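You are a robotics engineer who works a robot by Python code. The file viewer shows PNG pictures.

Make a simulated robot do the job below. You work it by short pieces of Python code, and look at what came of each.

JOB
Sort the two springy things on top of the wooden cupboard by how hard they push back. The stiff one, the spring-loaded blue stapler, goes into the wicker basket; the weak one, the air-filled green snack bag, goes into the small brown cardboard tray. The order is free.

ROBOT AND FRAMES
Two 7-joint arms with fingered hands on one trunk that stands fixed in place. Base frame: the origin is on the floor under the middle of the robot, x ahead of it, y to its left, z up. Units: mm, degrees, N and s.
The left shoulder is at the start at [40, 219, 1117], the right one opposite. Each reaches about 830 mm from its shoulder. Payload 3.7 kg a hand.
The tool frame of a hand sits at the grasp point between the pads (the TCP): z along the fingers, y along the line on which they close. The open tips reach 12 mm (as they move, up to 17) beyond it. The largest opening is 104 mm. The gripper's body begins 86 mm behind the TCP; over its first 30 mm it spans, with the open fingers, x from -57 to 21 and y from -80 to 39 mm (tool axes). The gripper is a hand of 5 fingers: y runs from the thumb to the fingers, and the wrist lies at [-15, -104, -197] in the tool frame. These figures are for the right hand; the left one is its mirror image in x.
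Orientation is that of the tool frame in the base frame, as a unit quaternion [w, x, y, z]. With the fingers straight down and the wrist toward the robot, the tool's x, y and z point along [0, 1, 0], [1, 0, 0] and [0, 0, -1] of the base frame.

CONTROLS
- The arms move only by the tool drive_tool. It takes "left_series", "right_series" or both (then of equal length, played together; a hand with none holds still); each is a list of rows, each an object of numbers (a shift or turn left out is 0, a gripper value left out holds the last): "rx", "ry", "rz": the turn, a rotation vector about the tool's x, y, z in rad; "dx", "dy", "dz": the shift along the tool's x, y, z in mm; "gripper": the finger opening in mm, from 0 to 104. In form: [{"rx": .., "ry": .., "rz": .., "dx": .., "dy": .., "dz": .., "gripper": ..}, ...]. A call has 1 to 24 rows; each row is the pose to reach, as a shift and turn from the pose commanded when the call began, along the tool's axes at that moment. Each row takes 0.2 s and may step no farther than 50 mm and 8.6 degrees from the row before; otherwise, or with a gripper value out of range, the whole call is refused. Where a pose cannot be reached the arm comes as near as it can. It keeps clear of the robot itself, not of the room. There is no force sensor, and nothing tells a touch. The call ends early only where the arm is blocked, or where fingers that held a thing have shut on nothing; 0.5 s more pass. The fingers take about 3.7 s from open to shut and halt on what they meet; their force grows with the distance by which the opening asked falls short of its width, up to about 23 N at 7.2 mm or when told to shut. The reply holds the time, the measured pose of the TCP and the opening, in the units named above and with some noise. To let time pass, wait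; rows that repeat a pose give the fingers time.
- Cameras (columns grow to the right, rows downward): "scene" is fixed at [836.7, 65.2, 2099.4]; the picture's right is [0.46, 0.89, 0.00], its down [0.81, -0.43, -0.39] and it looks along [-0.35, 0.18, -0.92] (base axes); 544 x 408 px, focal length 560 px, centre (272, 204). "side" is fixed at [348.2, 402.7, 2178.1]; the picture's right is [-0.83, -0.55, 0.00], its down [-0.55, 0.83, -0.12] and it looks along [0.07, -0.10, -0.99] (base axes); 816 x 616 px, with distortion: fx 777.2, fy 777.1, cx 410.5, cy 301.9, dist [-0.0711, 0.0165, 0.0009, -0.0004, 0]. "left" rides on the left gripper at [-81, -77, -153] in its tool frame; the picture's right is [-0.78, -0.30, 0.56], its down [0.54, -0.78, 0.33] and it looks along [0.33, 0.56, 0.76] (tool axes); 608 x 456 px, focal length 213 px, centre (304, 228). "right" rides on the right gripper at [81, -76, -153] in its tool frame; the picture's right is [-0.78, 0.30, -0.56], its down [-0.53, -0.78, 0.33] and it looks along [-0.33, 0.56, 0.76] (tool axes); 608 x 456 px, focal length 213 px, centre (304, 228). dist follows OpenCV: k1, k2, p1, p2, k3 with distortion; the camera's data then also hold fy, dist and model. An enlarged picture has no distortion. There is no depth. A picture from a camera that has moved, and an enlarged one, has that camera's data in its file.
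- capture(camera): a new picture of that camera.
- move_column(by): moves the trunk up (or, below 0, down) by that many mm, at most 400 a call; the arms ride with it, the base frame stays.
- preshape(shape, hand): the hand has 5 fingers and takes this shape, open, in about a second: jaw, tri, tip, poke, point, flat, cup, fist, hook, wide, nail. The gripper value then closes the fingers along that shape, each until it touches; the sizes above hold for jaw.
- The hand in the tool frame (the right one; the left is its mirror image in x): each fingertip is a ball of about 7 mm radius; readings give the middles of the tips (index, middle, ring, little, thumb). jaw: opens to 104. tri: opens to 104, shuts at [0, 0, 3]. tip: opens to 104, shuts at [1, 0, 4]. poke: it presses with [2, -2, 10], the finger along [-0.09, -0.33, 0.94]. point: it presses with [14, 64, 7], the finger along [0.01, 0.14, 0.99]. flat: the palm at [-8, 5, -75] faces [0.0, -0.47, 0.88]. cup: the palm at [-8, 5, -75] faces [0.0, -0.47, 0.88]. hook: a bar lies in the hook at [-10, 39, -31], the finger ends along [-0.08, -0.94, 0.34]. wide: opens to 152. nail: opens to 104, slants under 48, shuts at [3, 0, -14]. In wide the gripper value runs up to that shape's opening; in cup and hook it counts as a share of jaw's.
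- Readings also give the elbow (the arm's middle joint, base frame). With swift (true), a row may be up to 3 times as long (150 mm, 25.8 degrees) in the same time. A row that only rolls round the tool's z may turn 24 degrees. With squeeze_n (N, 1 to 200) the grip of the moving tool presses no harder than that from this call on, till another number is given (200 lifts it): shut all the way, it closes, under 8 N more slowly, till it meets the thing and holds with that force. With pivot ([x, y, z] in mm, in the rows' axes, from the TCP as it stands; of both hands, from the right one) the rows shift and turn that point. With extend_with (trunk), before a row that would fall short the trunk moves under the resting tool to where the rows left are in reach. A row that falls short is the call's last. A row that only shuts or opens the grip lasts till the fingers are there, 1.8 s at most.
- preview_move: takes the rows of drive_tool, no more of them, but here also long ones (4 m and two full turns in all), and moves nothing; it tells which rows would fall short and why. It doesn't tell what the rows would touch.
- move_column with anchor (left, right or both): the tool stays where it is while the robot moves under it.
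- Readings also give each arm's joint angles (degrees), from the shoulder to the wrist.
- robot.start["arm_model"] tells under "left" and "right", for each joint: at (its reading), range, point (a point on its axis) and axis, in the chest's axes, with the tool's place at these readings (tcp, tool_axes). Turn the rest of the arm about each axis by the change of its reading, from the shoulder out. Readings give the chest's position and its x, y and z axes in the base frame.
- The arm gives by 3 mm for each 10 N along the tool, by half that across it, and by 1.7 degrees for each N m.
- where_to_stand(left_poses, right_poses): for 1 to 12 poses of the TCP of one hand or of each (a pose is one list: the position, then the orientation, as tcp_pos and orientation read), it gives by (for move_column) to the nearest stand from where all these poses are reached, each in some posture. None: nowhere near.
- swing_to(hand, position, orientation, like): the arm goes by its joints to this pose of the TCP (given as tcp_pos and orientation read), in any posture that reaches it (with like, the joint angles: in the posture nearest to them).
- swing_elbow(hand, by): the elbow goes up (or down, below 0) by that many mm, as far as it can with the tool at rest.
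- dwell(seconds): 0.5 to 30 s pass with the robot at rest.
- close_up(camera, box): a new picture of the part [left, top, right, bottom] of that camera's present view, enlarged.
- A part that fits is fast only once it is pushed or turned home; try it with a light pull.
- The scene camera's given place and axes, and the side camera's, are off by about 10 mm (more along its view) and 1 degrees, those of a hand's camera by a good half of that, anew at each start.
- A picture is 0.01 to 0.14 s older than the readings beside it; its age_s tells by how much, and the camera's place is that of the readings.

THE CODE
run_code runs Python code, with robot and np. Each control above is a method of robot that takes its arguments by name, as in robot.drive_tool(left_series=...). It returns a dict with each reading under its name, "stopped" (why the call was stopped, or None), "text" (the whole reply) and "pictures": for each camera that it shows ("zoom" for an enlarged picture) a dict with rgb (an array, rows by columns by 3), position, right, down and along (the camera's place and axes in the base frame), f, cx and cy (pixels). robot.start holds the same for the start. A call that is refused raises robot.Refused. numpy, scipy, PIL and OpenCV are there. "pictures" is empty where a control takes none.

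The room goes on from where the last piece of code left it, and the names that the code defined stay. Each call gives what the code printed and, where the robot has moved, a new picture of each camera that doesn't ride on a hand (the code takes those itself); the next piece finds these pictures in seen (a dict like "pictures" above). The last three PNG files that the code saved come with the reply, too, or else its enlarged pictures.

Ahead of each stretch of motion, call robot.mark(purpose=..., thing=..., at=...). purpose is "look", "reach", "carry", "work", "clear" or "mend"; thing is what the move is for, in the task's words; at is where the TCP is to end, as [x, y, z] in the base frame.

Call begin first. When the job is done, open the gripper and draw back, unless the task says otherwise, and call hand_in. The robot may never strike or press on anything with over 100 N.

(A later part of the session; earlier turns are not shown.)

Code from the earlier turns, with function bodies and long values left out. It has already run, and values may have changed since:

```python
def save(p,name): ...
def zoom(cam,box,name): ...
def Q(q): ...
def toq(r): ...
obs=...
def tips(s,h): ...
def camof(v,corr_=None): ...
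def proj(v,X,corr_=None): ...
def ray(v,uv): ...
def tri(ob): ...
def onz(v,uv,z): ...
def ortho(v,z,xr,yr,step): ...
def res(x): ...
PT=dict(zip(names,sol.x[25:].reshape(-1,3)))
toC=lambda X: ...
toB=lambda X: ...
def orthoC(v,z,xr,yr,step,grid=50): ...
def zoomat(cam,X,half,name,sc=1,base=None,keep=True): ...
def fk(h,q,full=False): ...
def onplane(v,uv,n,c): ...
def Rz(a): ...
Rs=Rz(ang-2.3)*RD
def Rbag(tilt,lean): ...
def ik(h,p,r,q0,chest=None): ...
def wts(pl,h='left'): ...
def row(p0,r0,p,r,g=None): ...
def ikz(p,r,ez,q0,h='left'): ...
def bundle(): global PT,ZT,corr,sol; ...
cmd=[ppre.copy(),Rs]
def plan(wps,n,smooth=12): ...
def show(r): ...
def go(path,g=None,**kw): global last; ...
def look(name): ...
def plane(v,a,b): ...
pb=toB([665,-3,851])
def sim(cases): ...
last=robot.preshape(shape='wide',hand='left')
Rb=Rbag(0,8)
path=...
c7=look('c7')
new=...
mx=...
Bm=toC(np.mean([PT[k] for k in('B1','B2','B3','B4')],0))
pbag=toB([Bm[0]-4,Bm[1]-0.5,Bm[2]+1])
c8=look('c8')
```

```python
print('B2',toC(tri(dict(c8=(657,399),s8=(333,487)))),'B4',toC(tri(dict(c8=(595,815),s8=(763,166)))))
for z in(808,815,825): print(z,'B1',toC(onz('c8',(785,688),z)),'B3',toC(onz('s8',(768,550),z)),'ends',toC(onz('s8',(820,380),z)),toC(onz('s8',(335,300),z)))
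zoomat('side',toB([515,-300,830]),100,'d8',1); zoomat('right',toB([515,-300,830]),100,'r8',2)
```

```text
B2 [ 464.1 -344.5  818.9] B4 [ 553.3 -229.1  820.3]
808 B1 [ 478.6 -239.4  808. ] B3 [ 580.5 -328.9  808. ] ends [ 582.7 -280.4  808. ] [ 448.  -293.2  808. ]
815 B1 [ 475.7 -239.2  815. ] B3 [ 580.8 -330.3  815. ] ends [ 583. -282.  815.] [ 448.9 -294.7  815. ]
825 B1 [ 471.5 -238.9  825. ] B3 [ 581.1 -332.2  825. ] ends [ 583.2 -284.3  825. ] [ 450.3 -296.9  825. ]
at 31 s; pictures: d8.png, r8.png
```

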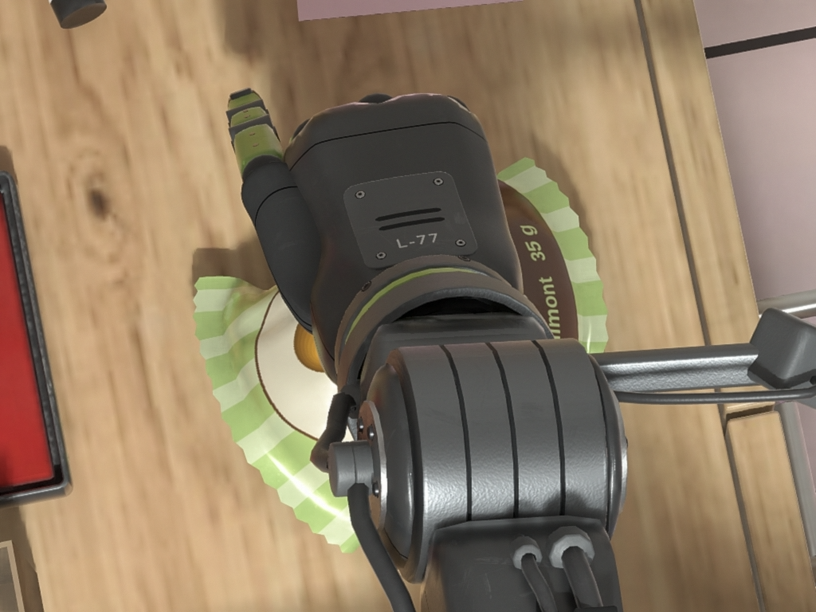

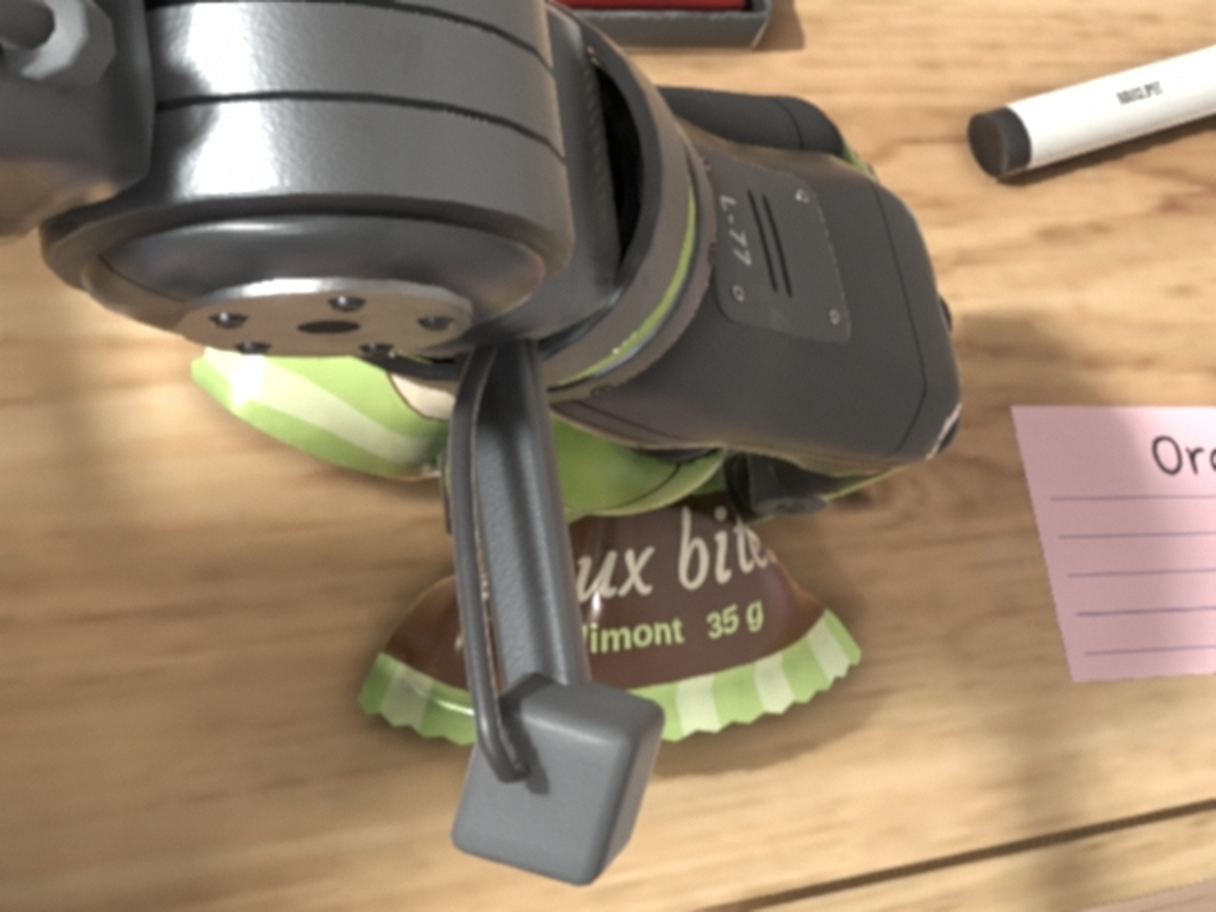

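```python
Rin=Rz(-8)*Rbag(-15,12); Rrel=Rz(-2)*Rbag(-15,11)
pin=toB([734,-232,868]); pov=toB([733,-234,915])
path=plan([(toB([516,-311,880]),Rb),(toB([575,-290,930]),Rz(-2)*Rbag(-3,9)),(toB([712,-242,932]),Rin),(pov,Rin)],19,smooth=14)
pv=robot.preview_move(left_series=[row(*cmd,p,r) for p,r in path+[(pin,Rin),(toB([734,-221,868]),Rrel)]])['text']; print(pv)
assert 'every row is in reach' in pv
robot.mark(purpose='carry',thing='green snack bag',at=list(map(float,pin)))
go(path)
c9=look('c9'); zoomat('scene',toB([740,-205,890]),110,'s9',2); zoomat('right',toB([740,-205,890]),110,'r9',2)
print(toC(tips(last,'left')))
```

```text
every row is in reach
left fingertips at the last pose, as now bent (base frame): [[656.0, 386.0, 864.0], [668.0, 398.0, 866.0], [680.0, 410.0, 873.0], [722.0, 380.0, 911.0], [637.0, 414.0, 856.0]]
stopped None tcpC [ 732.5 -234.5  915.1] open 13.2 elbow [261.1, 442.4, 1083.9] q [80.4, 48.3, -76.6, 44.9, 124.7, -55.4, -74.0] 
tips [[-5.4, 0.7, 3.0], [10.9, -0.2, 3.5], [27.3, 0.9, 0.6], [43.1, 42.7, -12.2], [-0.5, -32.8, 2.8]] chest [1.5, 1.5, 1115.5]
["left joints allow a turn about the tool's z of: [10.0, -30.0]"]
err [ 0.  -0.7  0.1] [-0.1  0.   0. ]
[[ 727.6 -235.4  911.4]
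 [ 743.7 -236.6  913.9]
 [ 759.  -238.8  920.2]
 [ 765.2 -276.8  946.3]
 [ 738.1 -204.1  903.8]]
at 35 s; pictures: scene, side, c9.png, s9.png, r9.png
```

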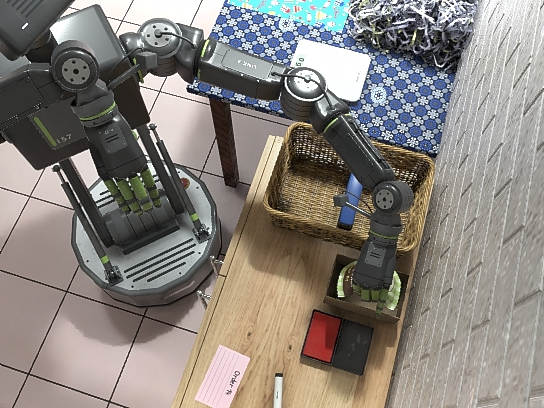

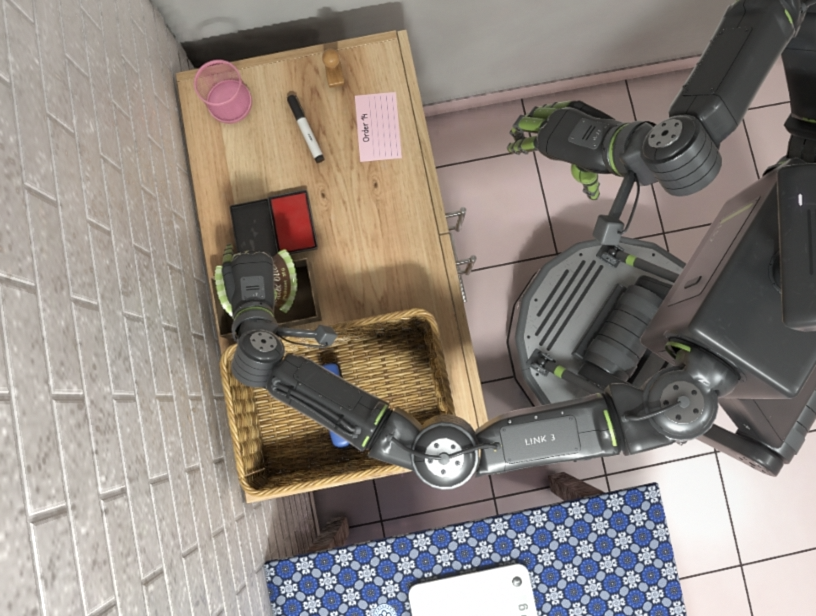

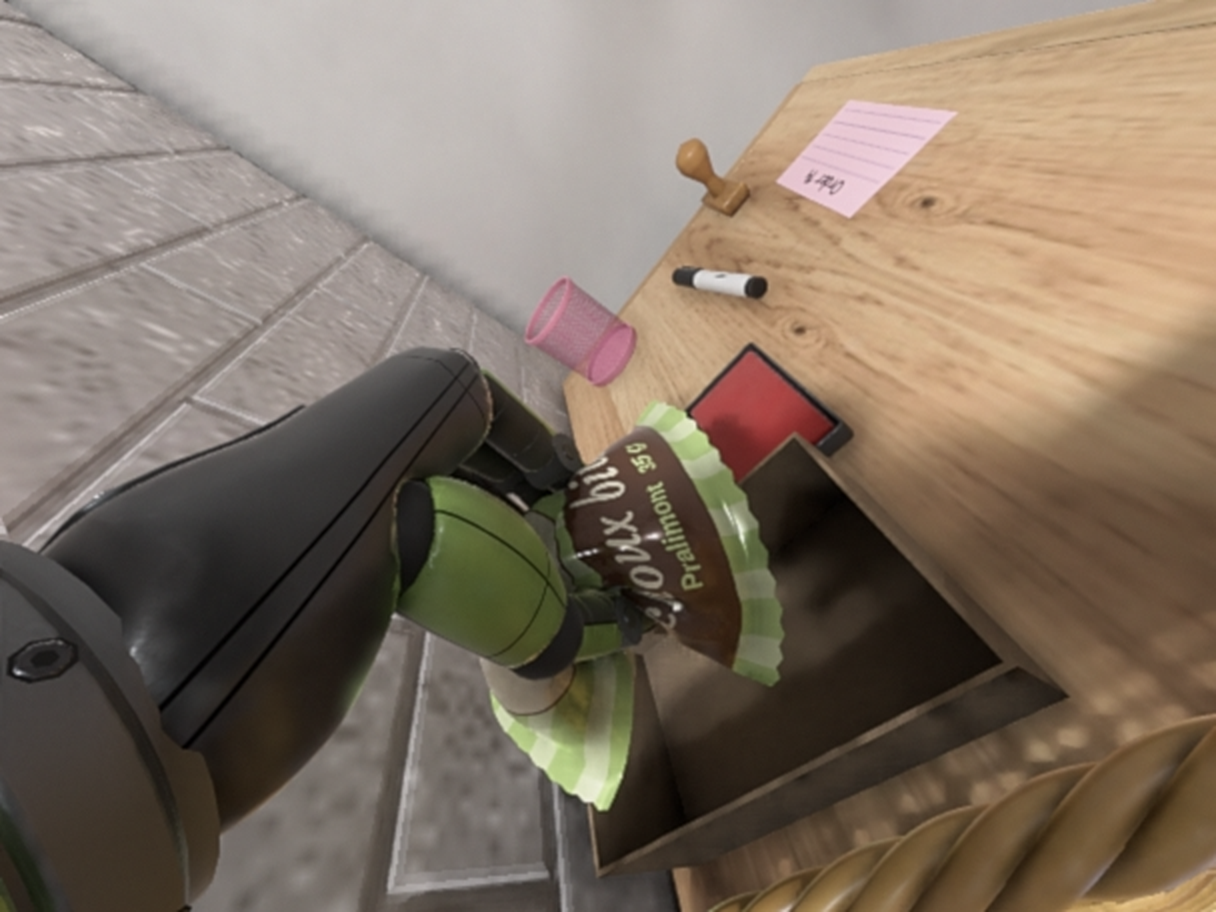

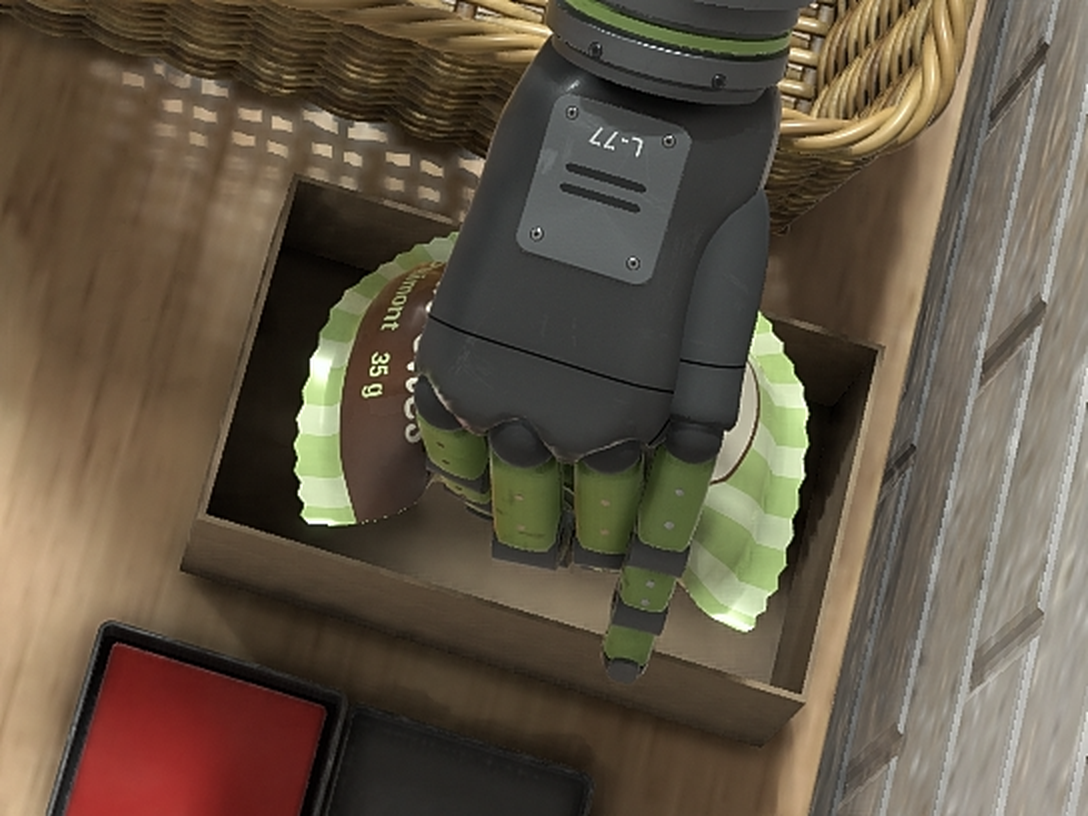

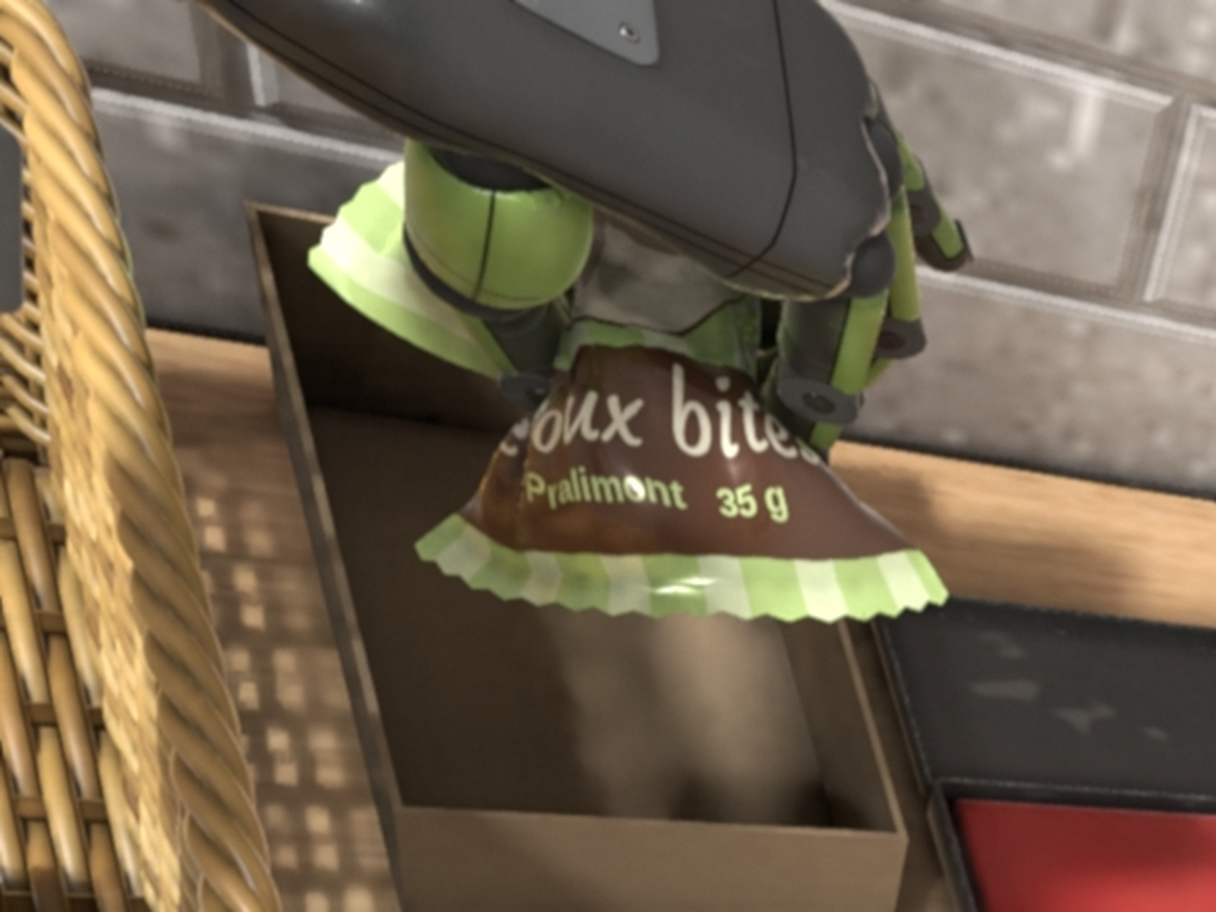

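```python
for n,o in {'B1':dict(c9=(774,686),r9=(415,546)),'B2':dict(c9=(651,402),r9=(948,600),s9=(305,523)),'B4':dict(c9=(607,810),r9=(308,260)),
 'T1':dict(c9=(1018,664),r9=(400,806),s9=(297,177)),'T2':dict(c9=(795,433),r9=(906,835),s9=(197,518)),'T4':dict(c9=(597,876),r9=(247,202),s9=(885,345))}.items():
    X=tri(o); print(n,toC(X),[float(np.linalg.norm(proj(v,X)-uv).round(1)) for v,uv in o.items()])
print('B3',toC(onz('s9',(750,630),922)),'ends',toC(onz('s9',(803,480),915)),toC(onz('s9',(312,360),905)))
print('tray by hand cam',[toC(onz('c9',p,861.5)) for p in[(1018,664),(795,433),(597,876)]])
print('cam',toC(camof('c9')[0]))
print('basket rim',[toC(onz('c9',p,930)) for p in[(900,835),(1050,770),(760,890)]])
```

```text
B1 [ 707.  -162.1  889.6] [5.6, 6.3]
B2 [ 680.9 -259.8  920.8] [5.5, 11.2, 2.2]
B4 [ 768.  -155.7  904.7] [4.5, 7.7]
T1 [ 660.1 -147.   859.7] [3.9, 2.6, 5.0]
T2 [ 655.2 -250.   860.9] [2.7, 5.2, 1.4]
T4 [ 830.  -153.4  859.8] [5.5, 11.3, 4.9]
B3 [ 798.8 -258.1  922. ] ends [ 806.5 -213.3  915. ] [ 674.7 -211.5  905. ]
tray by hand cam [array([ 659.1, -147.1,  861.5]), array([ 655.4, -251. ,  861.5]), array([ 830.2, -154.6,  861.5])]
cam [ 648.5 -115.  1014.3]
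basket rim [array([ 682.1, -123. ,  930. ]), array([ 660.7, -122.5,  930. ]), array([ 708.3, -124.1,  930. ])]
at 35 s; pictures: none, as the robot has not moved
```

```python
pin=toB([733,-234,869.5]); Rin2=Rz(-9)*Rbag(-15,12)
robot.mark(purpose='carry',thing='green snack bag',at=list(map(float,pin)))
go(plan([(pin,Rin2)],6))
c10=look('c10'); zoomat('scene',toB([740,-205,870]),110,'s10',2); zoomat('right',toB([740,-195,880]),120,'r10',2)
print(toC(tips(last,'left')))
```

```text
stopped None tcpC [ 732.8 -234.4  869. ] open 13.2 elbow [267.4, 431.3, 1060.8] q [74.9, 45.5, -73.4, 39.5, 126.4, -55.2, -80.9] 
tips [[-5.4, 0.7, 3.0], [10.9, -0.2, 3.5], [27.3, 0.9, 0.6], [43.1, 42.7, -12.2], [-0.5, -32.8, 2.8]] chest [1.6, 1.4, 1115.5]
["left joints allow a turn about the tool's z of: [10.0, -30.0]"]
err [ 0.1 -0.5 -0.5] [-0.2  0.3  0. ]
[[ 727.8 -235.2  865.3]
 [ 743.9 -236.8  867.8]
 [ 759.2 -239.2  874. ]
 [ 764.8 -277.4  900. ]
 [ 738.8 -204.1  857.8]]
at 37 s; pictures: scene, side, c10.png, s10.png, r10.png
```

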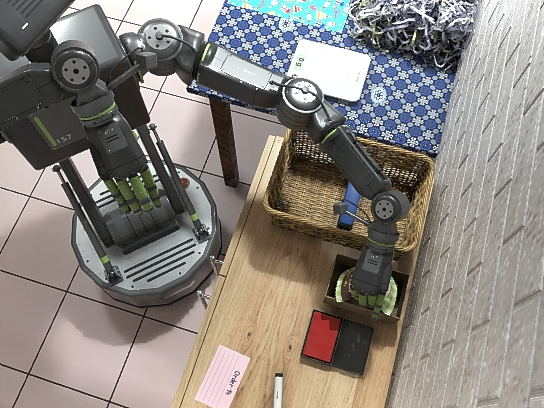

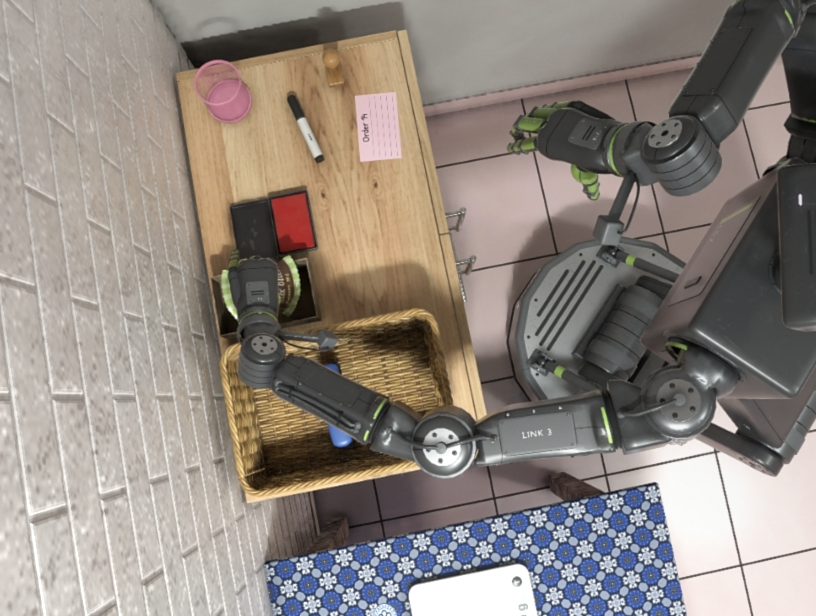

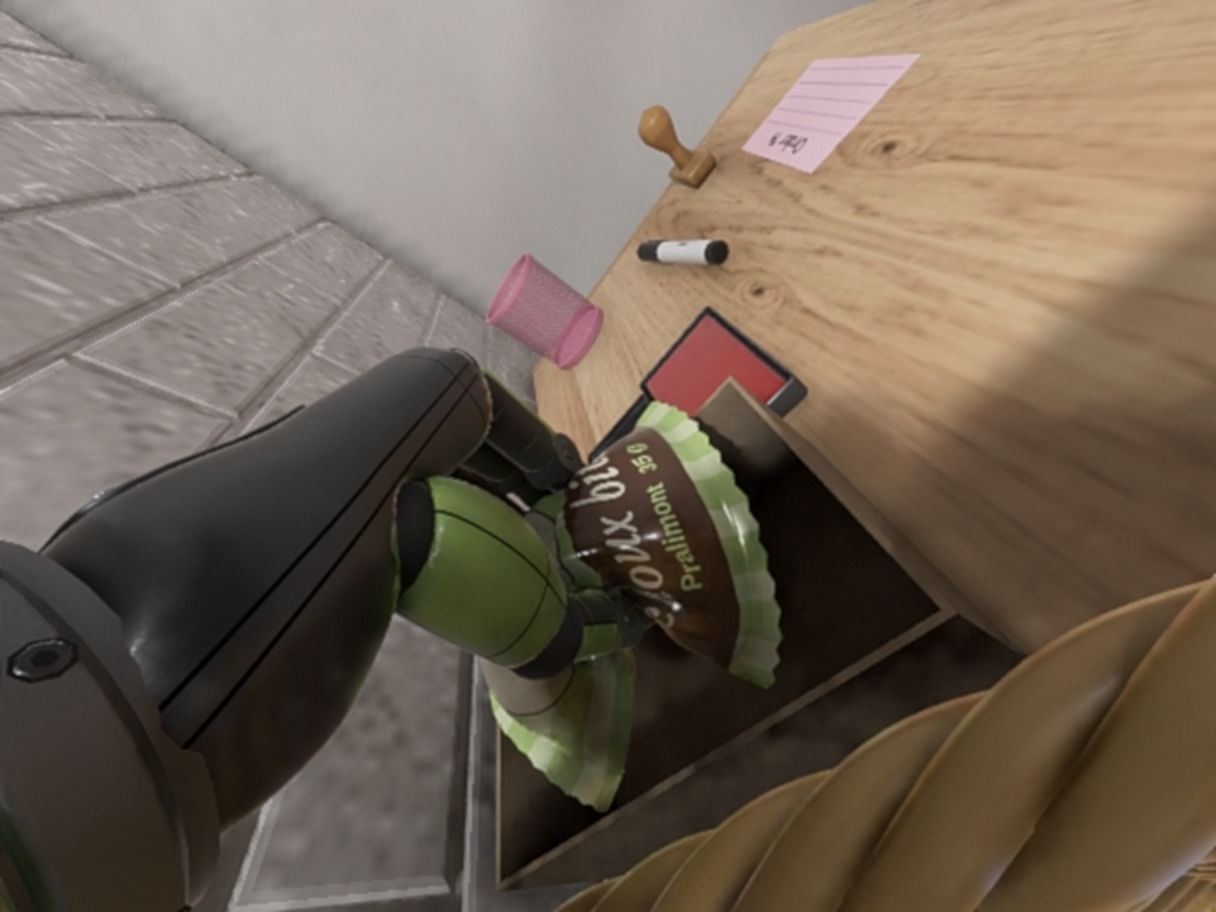

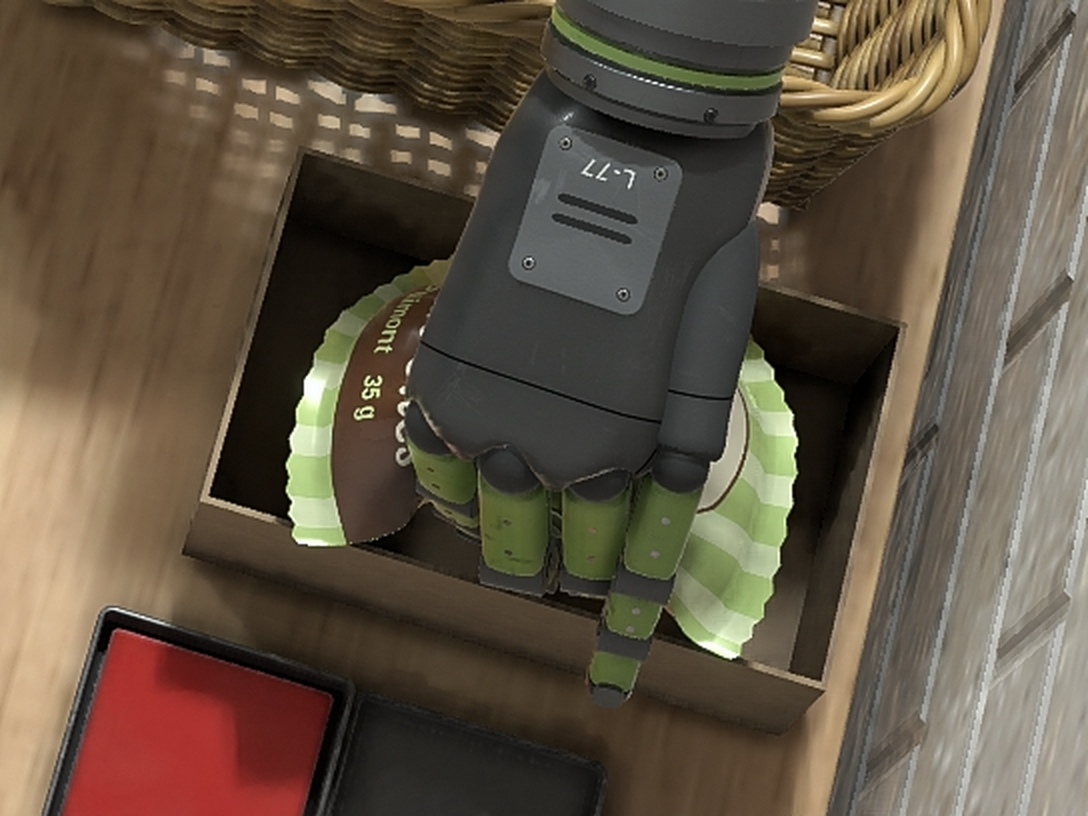

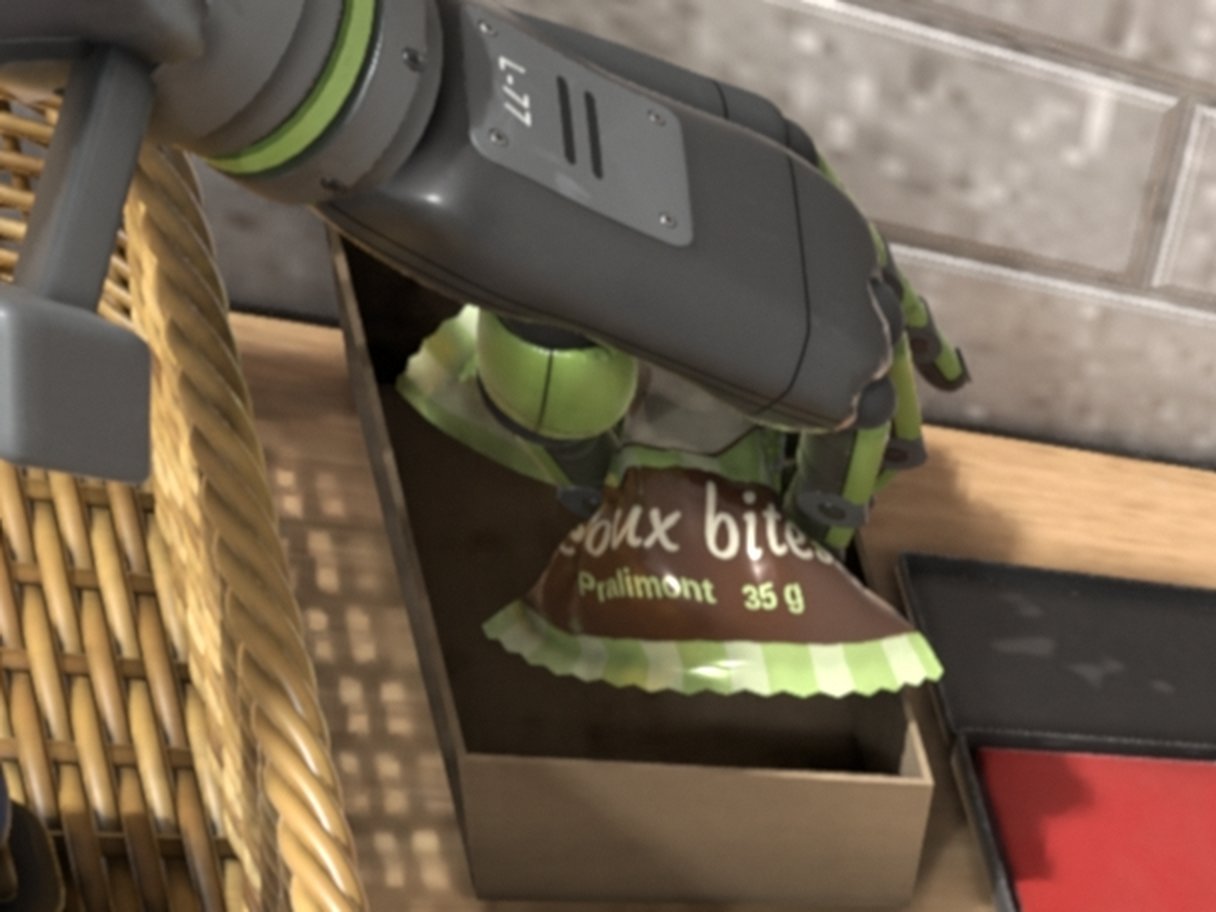

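```python
prel=toB([734,-222,869.5]); Rrel=Rz(-2)*Rbag(-15,11)
robot.mark(purpose='clear',thing='green snack bag',at=list(map(float,prel)))
go(plan([(prel,Rrel)],10),g=list(np.linspace(22,72,10)))
c11=look('c11'); zoomat('scene',toB([740,-205,870]),110,'s11',2); zoomat('right',toB([740,-195,880]),120,'r11',2)
print(toC(tips(last,'left')))
```

```text
stopped None tcpC [ 733.9 -222.9  868.1] open 72.2 elbow [247.5, 452.6, 1065.5] q [75.2, 51.2, -78.6, 50.0, 125.7, -46.1, -71.1] 
tips [[-6.5, 43.1, 3.8], [10.8, 43.4, 3.4], [28.0, 42.5, 0.6], [43.1, 45.0, -13.0], [0.0, -43.7, 3.6]] chest [2.3, 2.1, 1117.0]
["left joints allow a turn about the tool's z of: [20.0, -20.0]"]
err [ 0.6 -0.7 -1.4] [ 0.1 -0.2 -0.2]
[[ 724.8 -265.3  874.5]
 [ 741.7 -265.9  878.2]
 [ 758.2 -264.8  883.8]
 [ 770.4 -264.   900.2]
 [ 737.9 -181.8  853.3]]
at 40 s; pictures: scene, side, c11.png, s11.png, r11.png
```

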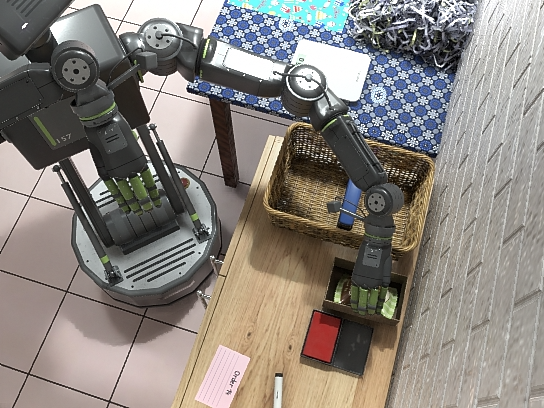

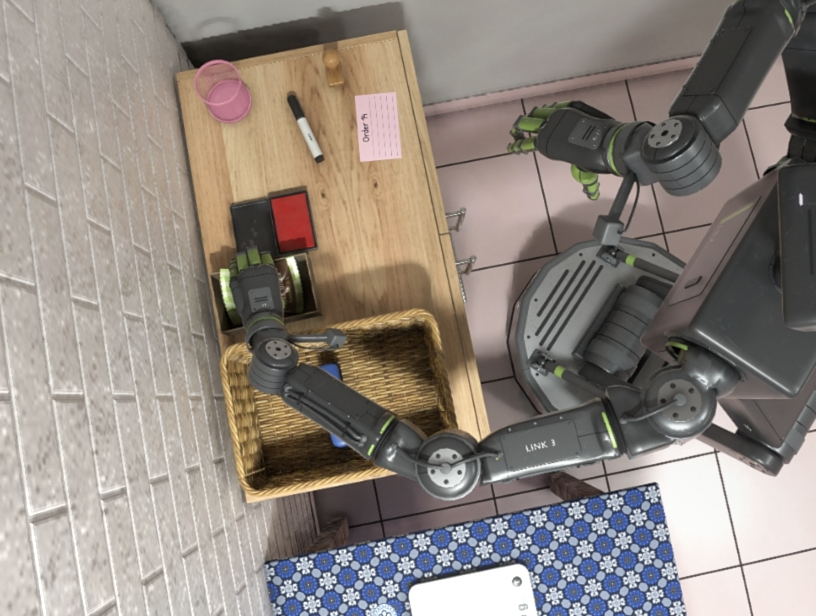

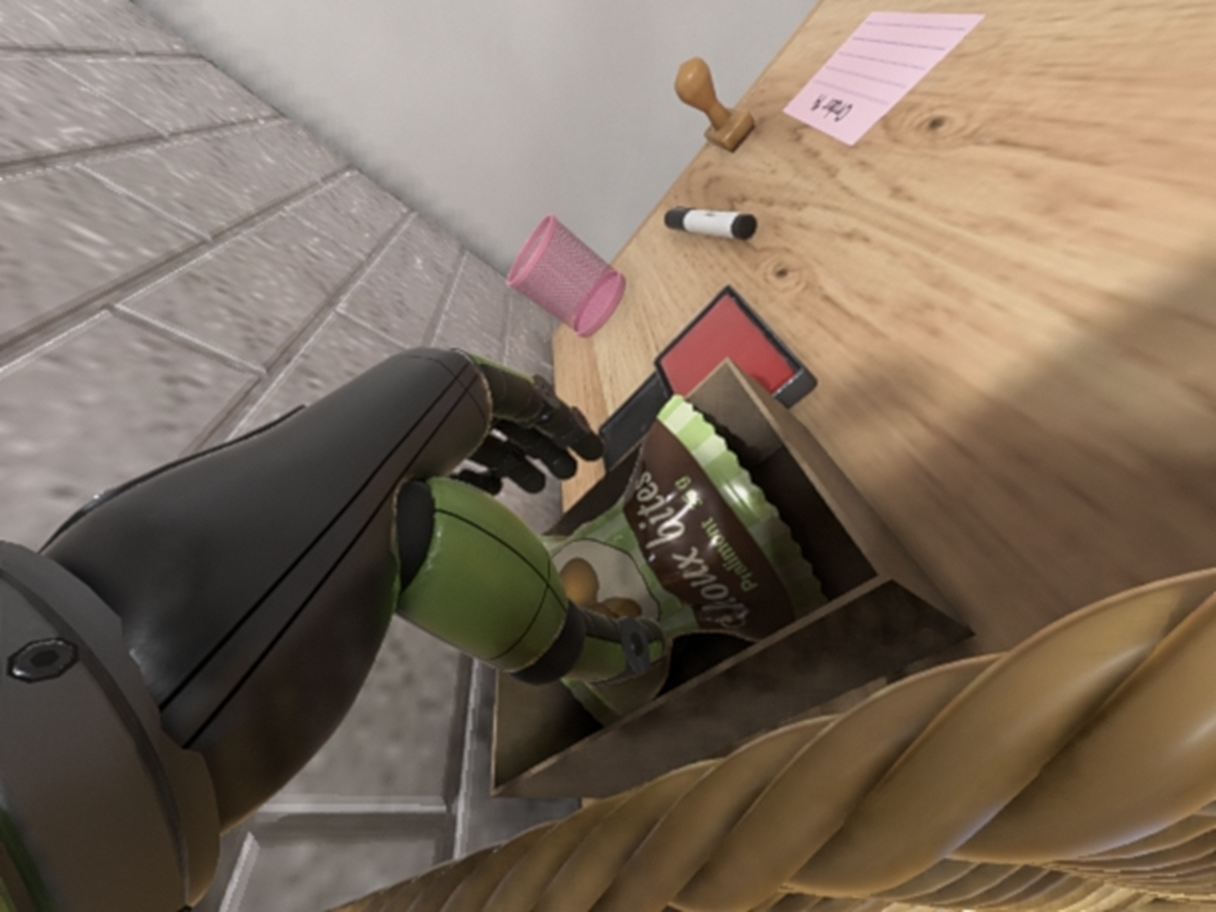

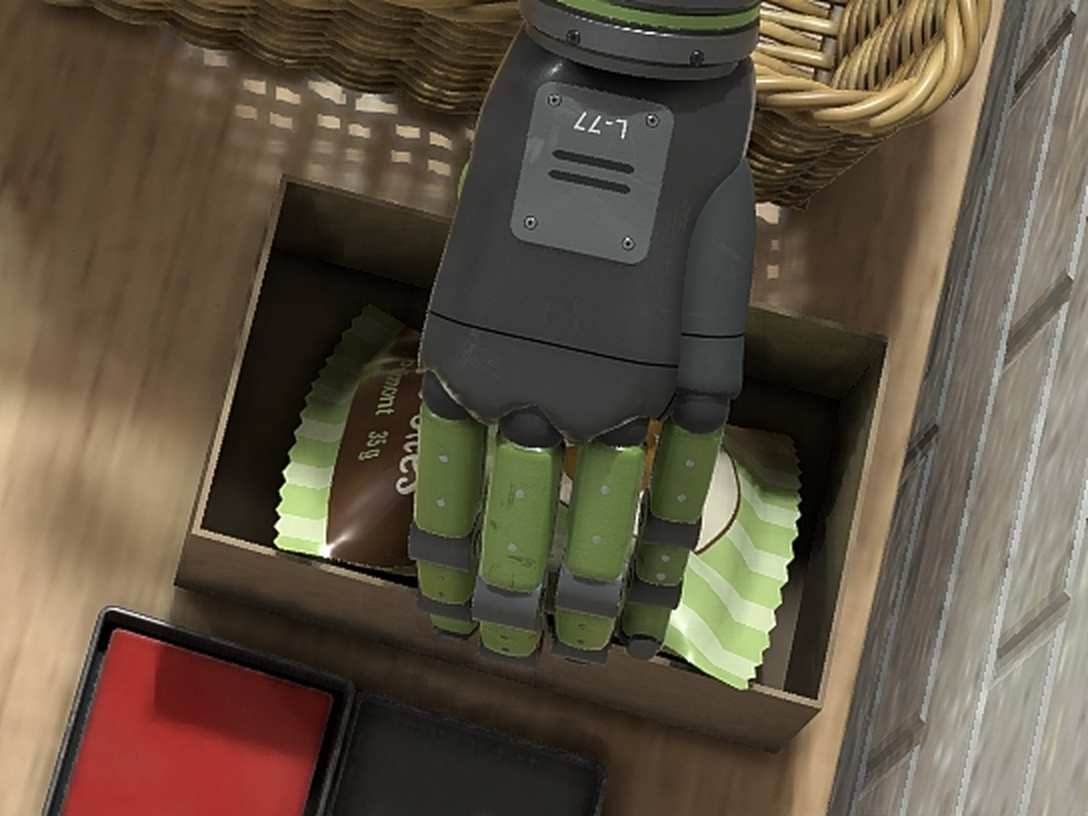

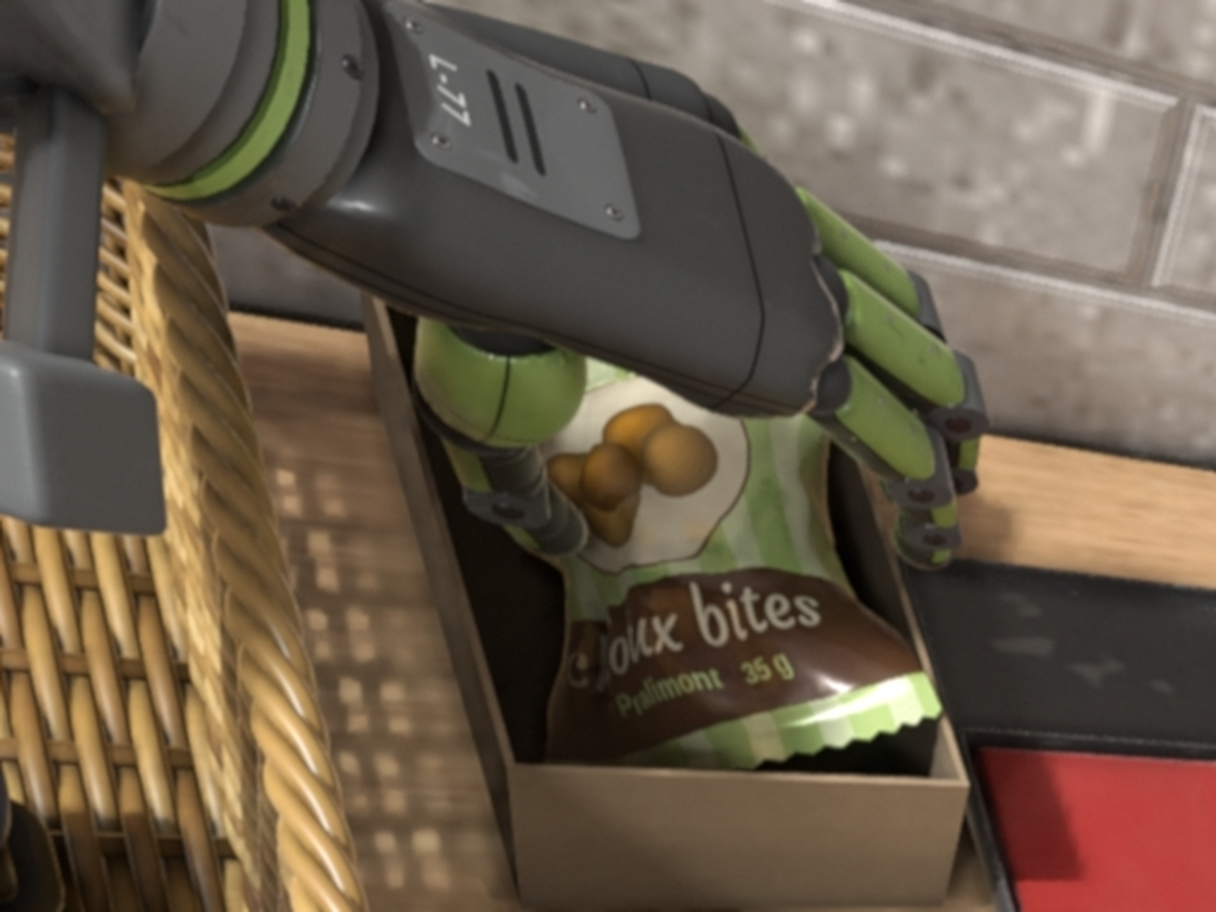

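```python
zoomat('left',toB([735,-210,845]),95,'c11z',2,base=c11)
for n,o in {'B2':dict(c11=(675,396),s11=(277,548),r11=(942,712)),'ch2':dict(c11=(579,580),r11=(679,458)),'idot':dict(c11=(652,560),r11=(738,583)),'P':dict(c11=(748,586),r11=(620,717),s11=(383,372)),
 'T1':dict(c11=(888,577),r11=(513,763),s11=(283,176)),'T2':dict(c11=(727,359),r11=(967,783),s11=(194,532)),'T4':dict(c11=(494,794),s11=(888,338))}.items():
    X=tri(o); print(n,toC(X),[float(np.linalg.norm(proj(v,X)-uv).round(1)) for v,uv in o.items()])
print([toC(onz('s11',p,z)) for p,z in[((367,304),803),((792,436),803),((748,690),864)]])
```

```text
B2 [ 678.1 -258.2  863.8] [6.9, 0.5, 11.1]
ch2 [ 752.1 -212.1  866.1] [3.3, 6.3]
idot [ 738.2 -223.9  833.8] [0.9, 1.9]
P [ 700.  -190.1  825.3] [12.8, 15.2, 10.0]
T1 [ 657.1 -155.9  860.3] [1.4, 2.5, 2.9]
T2 [ 655.2 -258.8  859.8] [1.7, 3.7, 3.0]
T4 [ 826.2 -158.8  860.3] [2.1, 2.6]
[array([ 690.8, -167.1,  803. ]), array([ 814.7, -174. ,  803. ]), array([ 806. , -263.4,  864. ])]
at 40 s; pictures: c11z.png
```

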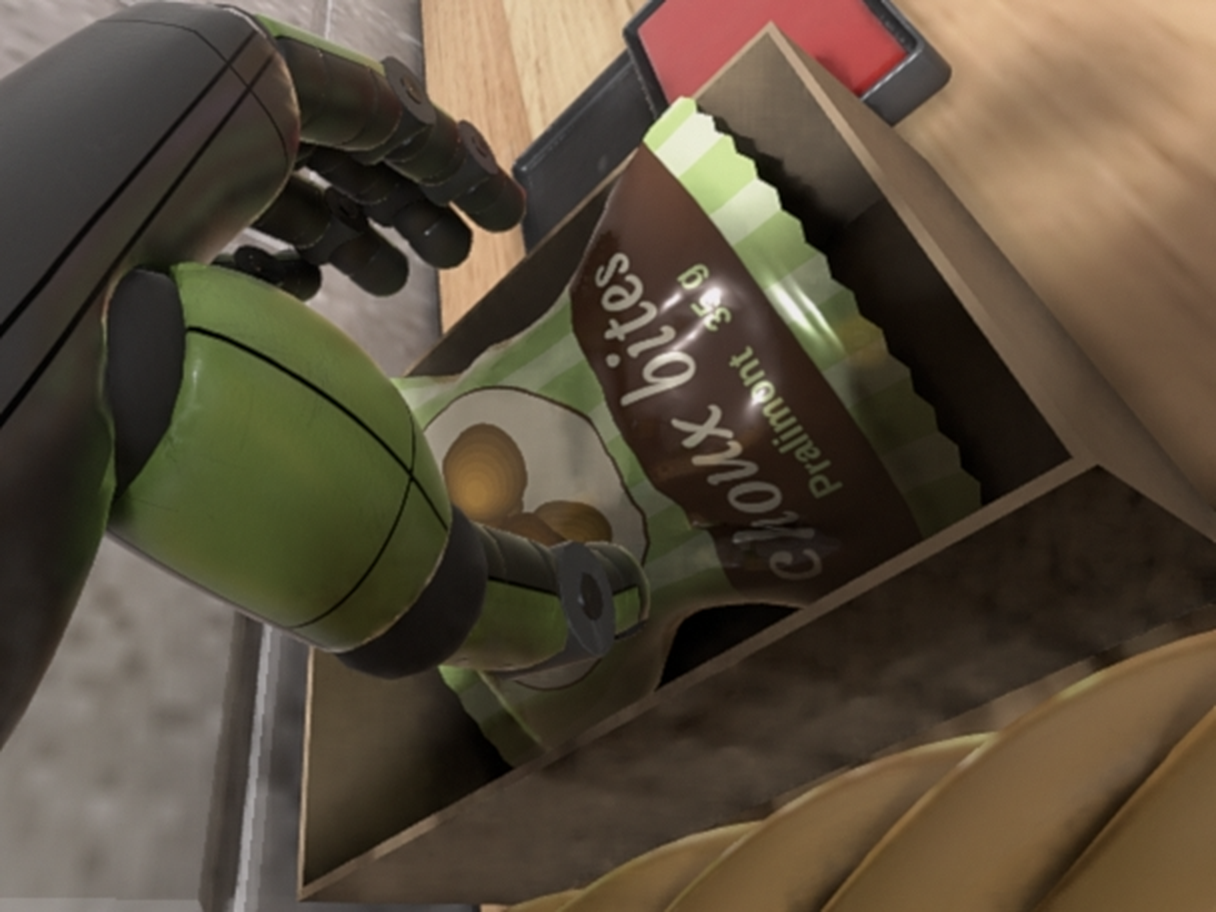

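```python
pend=toB([590,-215,1020]); Rend=Rz(10)*Rbag(-5,6)
robot.mark(purpose='clear',thing='green snack bag',at=list(map(float,pend)))
path=plan([(toB([732,-222,935]),Rrel),(pend,Rend)],12,smooth=14)
go(path,g=[None]*3+[104]*9)
c12=look('c12'); zoomat('scene',toB([740,-205,850]),110,'s12',2); zoomat('left',toB([740,-205,840]),120,'c12z',2,base=c12); zoomat('side',toB([700,-100,850]),230,'d12',1)
```

```text
stopped None tcpC [ 589.7 -214.2 1019.9] open 104.0 elbow [202.5, 490.1, 1160.2] q [103.4, 62.3, -91.2, 94.6, 93.0, -58.1, -3.0] 
tips [[-6.2, 59.5, 3.0], [11.4, 58.7, 3.4], [28.1, 59.0, 0.1], [41.9, 54.6, -18.1], [-0.2, -60.2, 1.9]] chest [1.8, 1.9, 1117.1]
["left joints allow a turn about the tool's z of: [100.0, -190.0]"]
err [-0.8  0.3 -0.1] [ 0.1  0.2 -0.1]
at 43 s; pictures: scene, side, s12.png, c12z.png, d12.png
```

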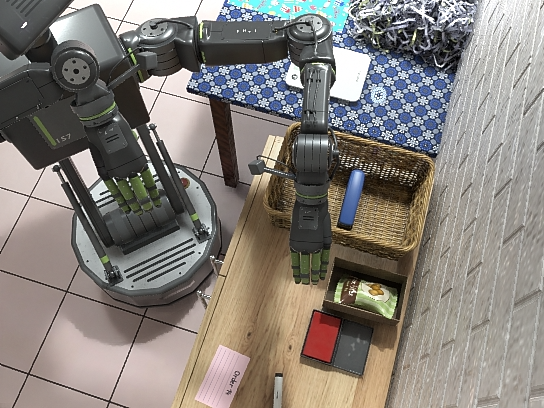

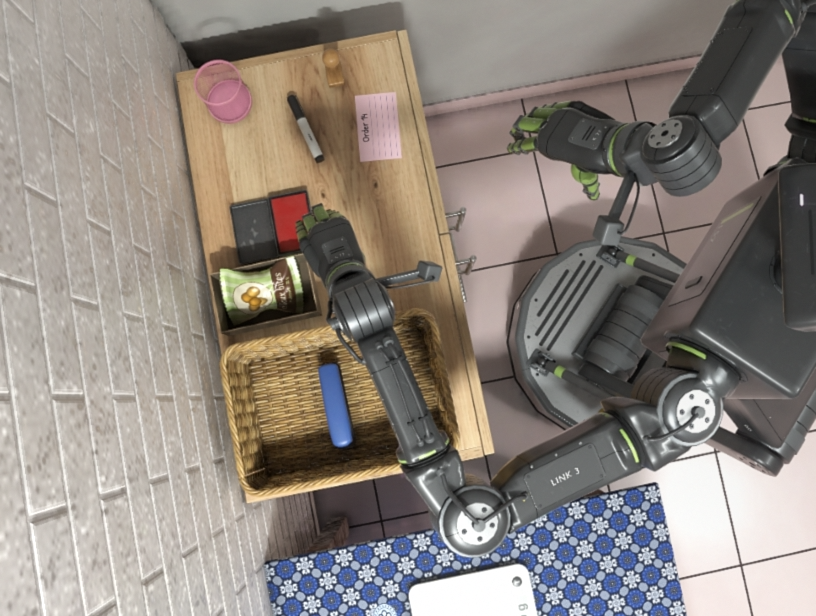

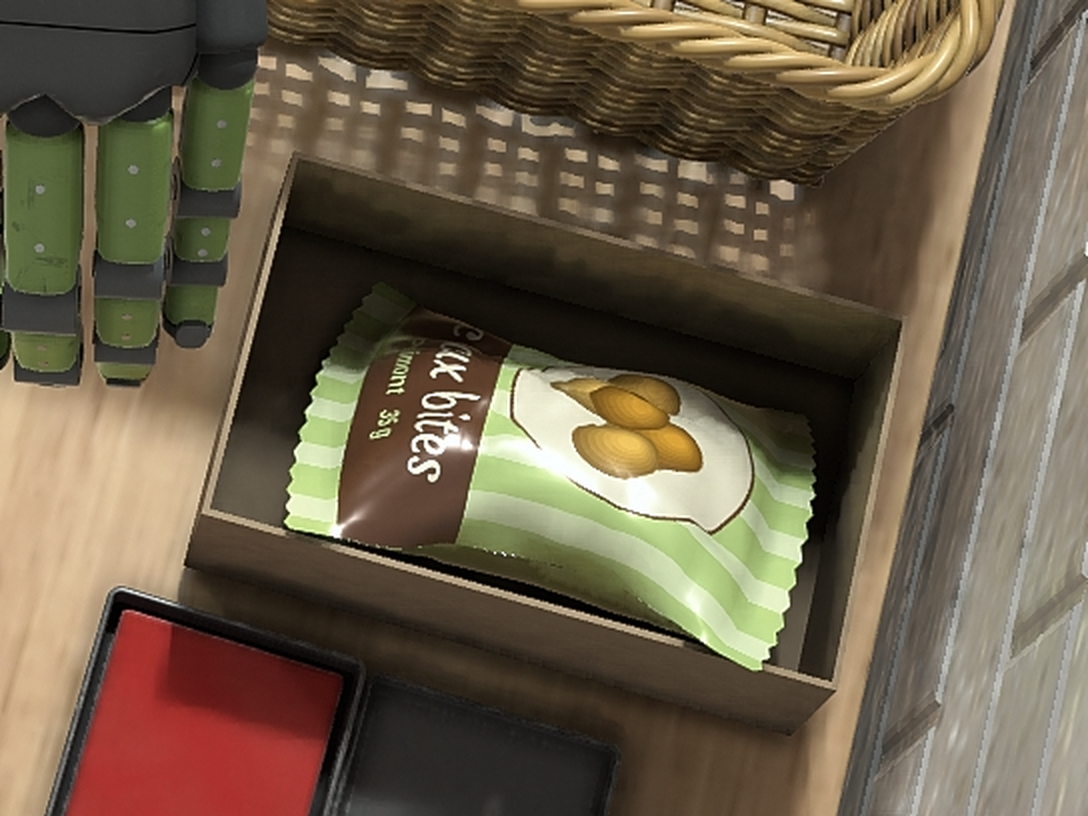

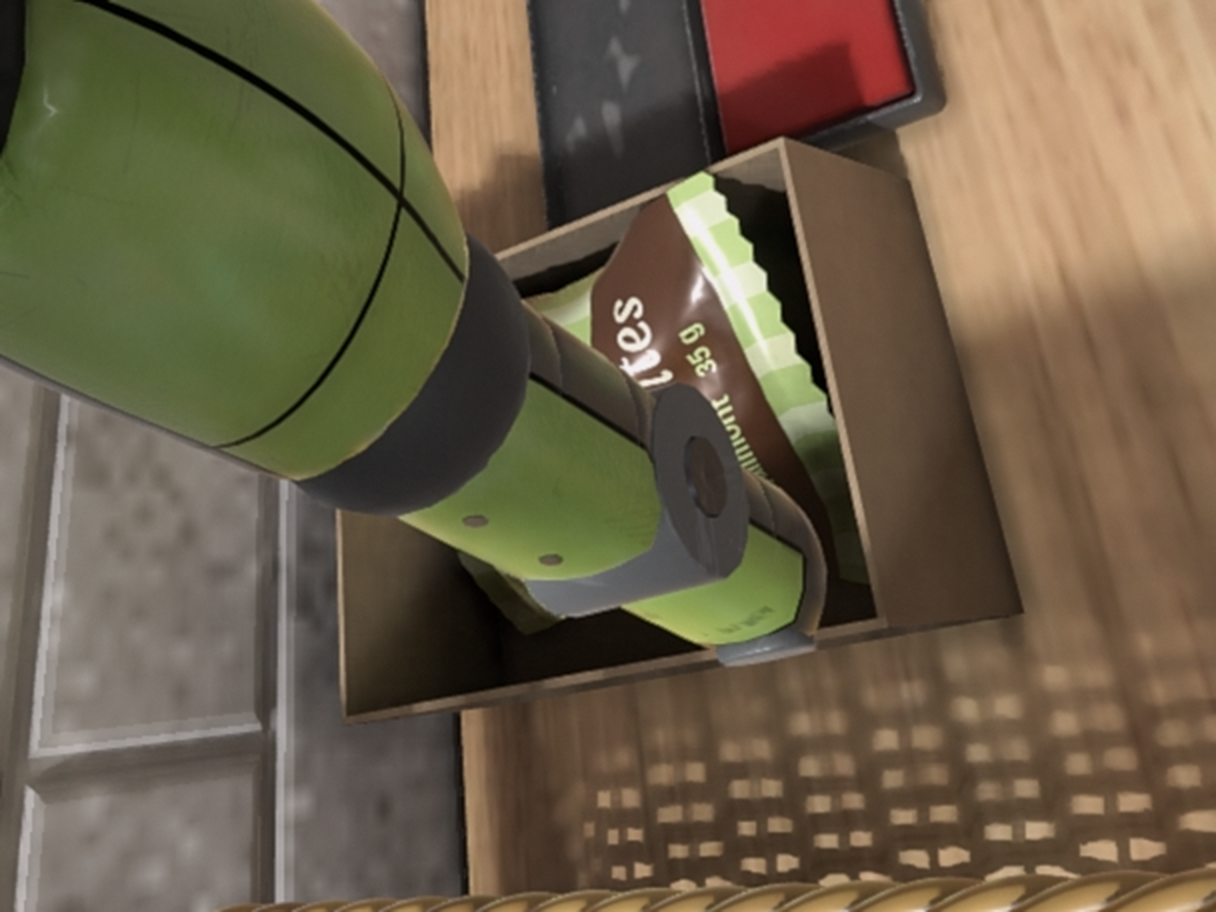

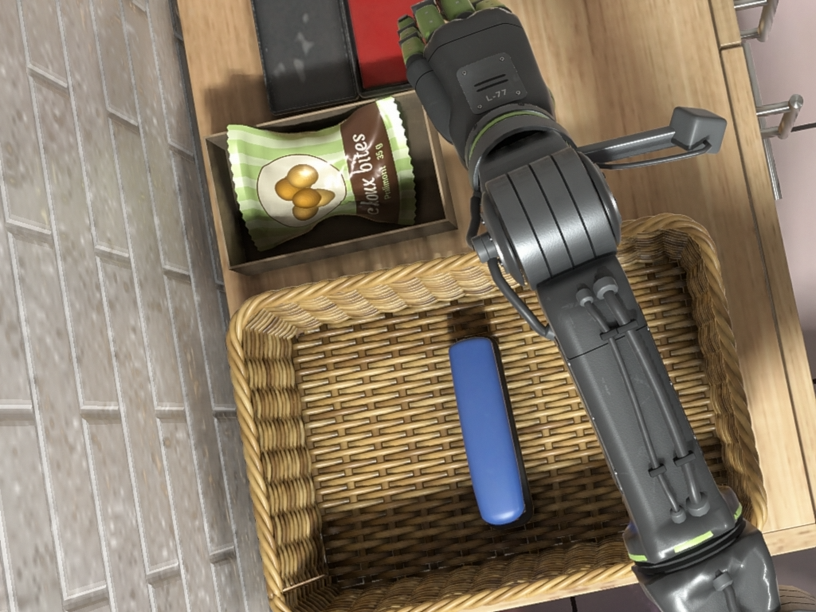

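```python
last=robot.dwell(seconds=4)
zoomat('scene',toB([740,-205,850]),110,'s13',2); zoomat('side',toB([740,-205,850]),100,'d13',1)
```

```text
at 47 s; pictures: scene, side, s13.png, d13.png
```

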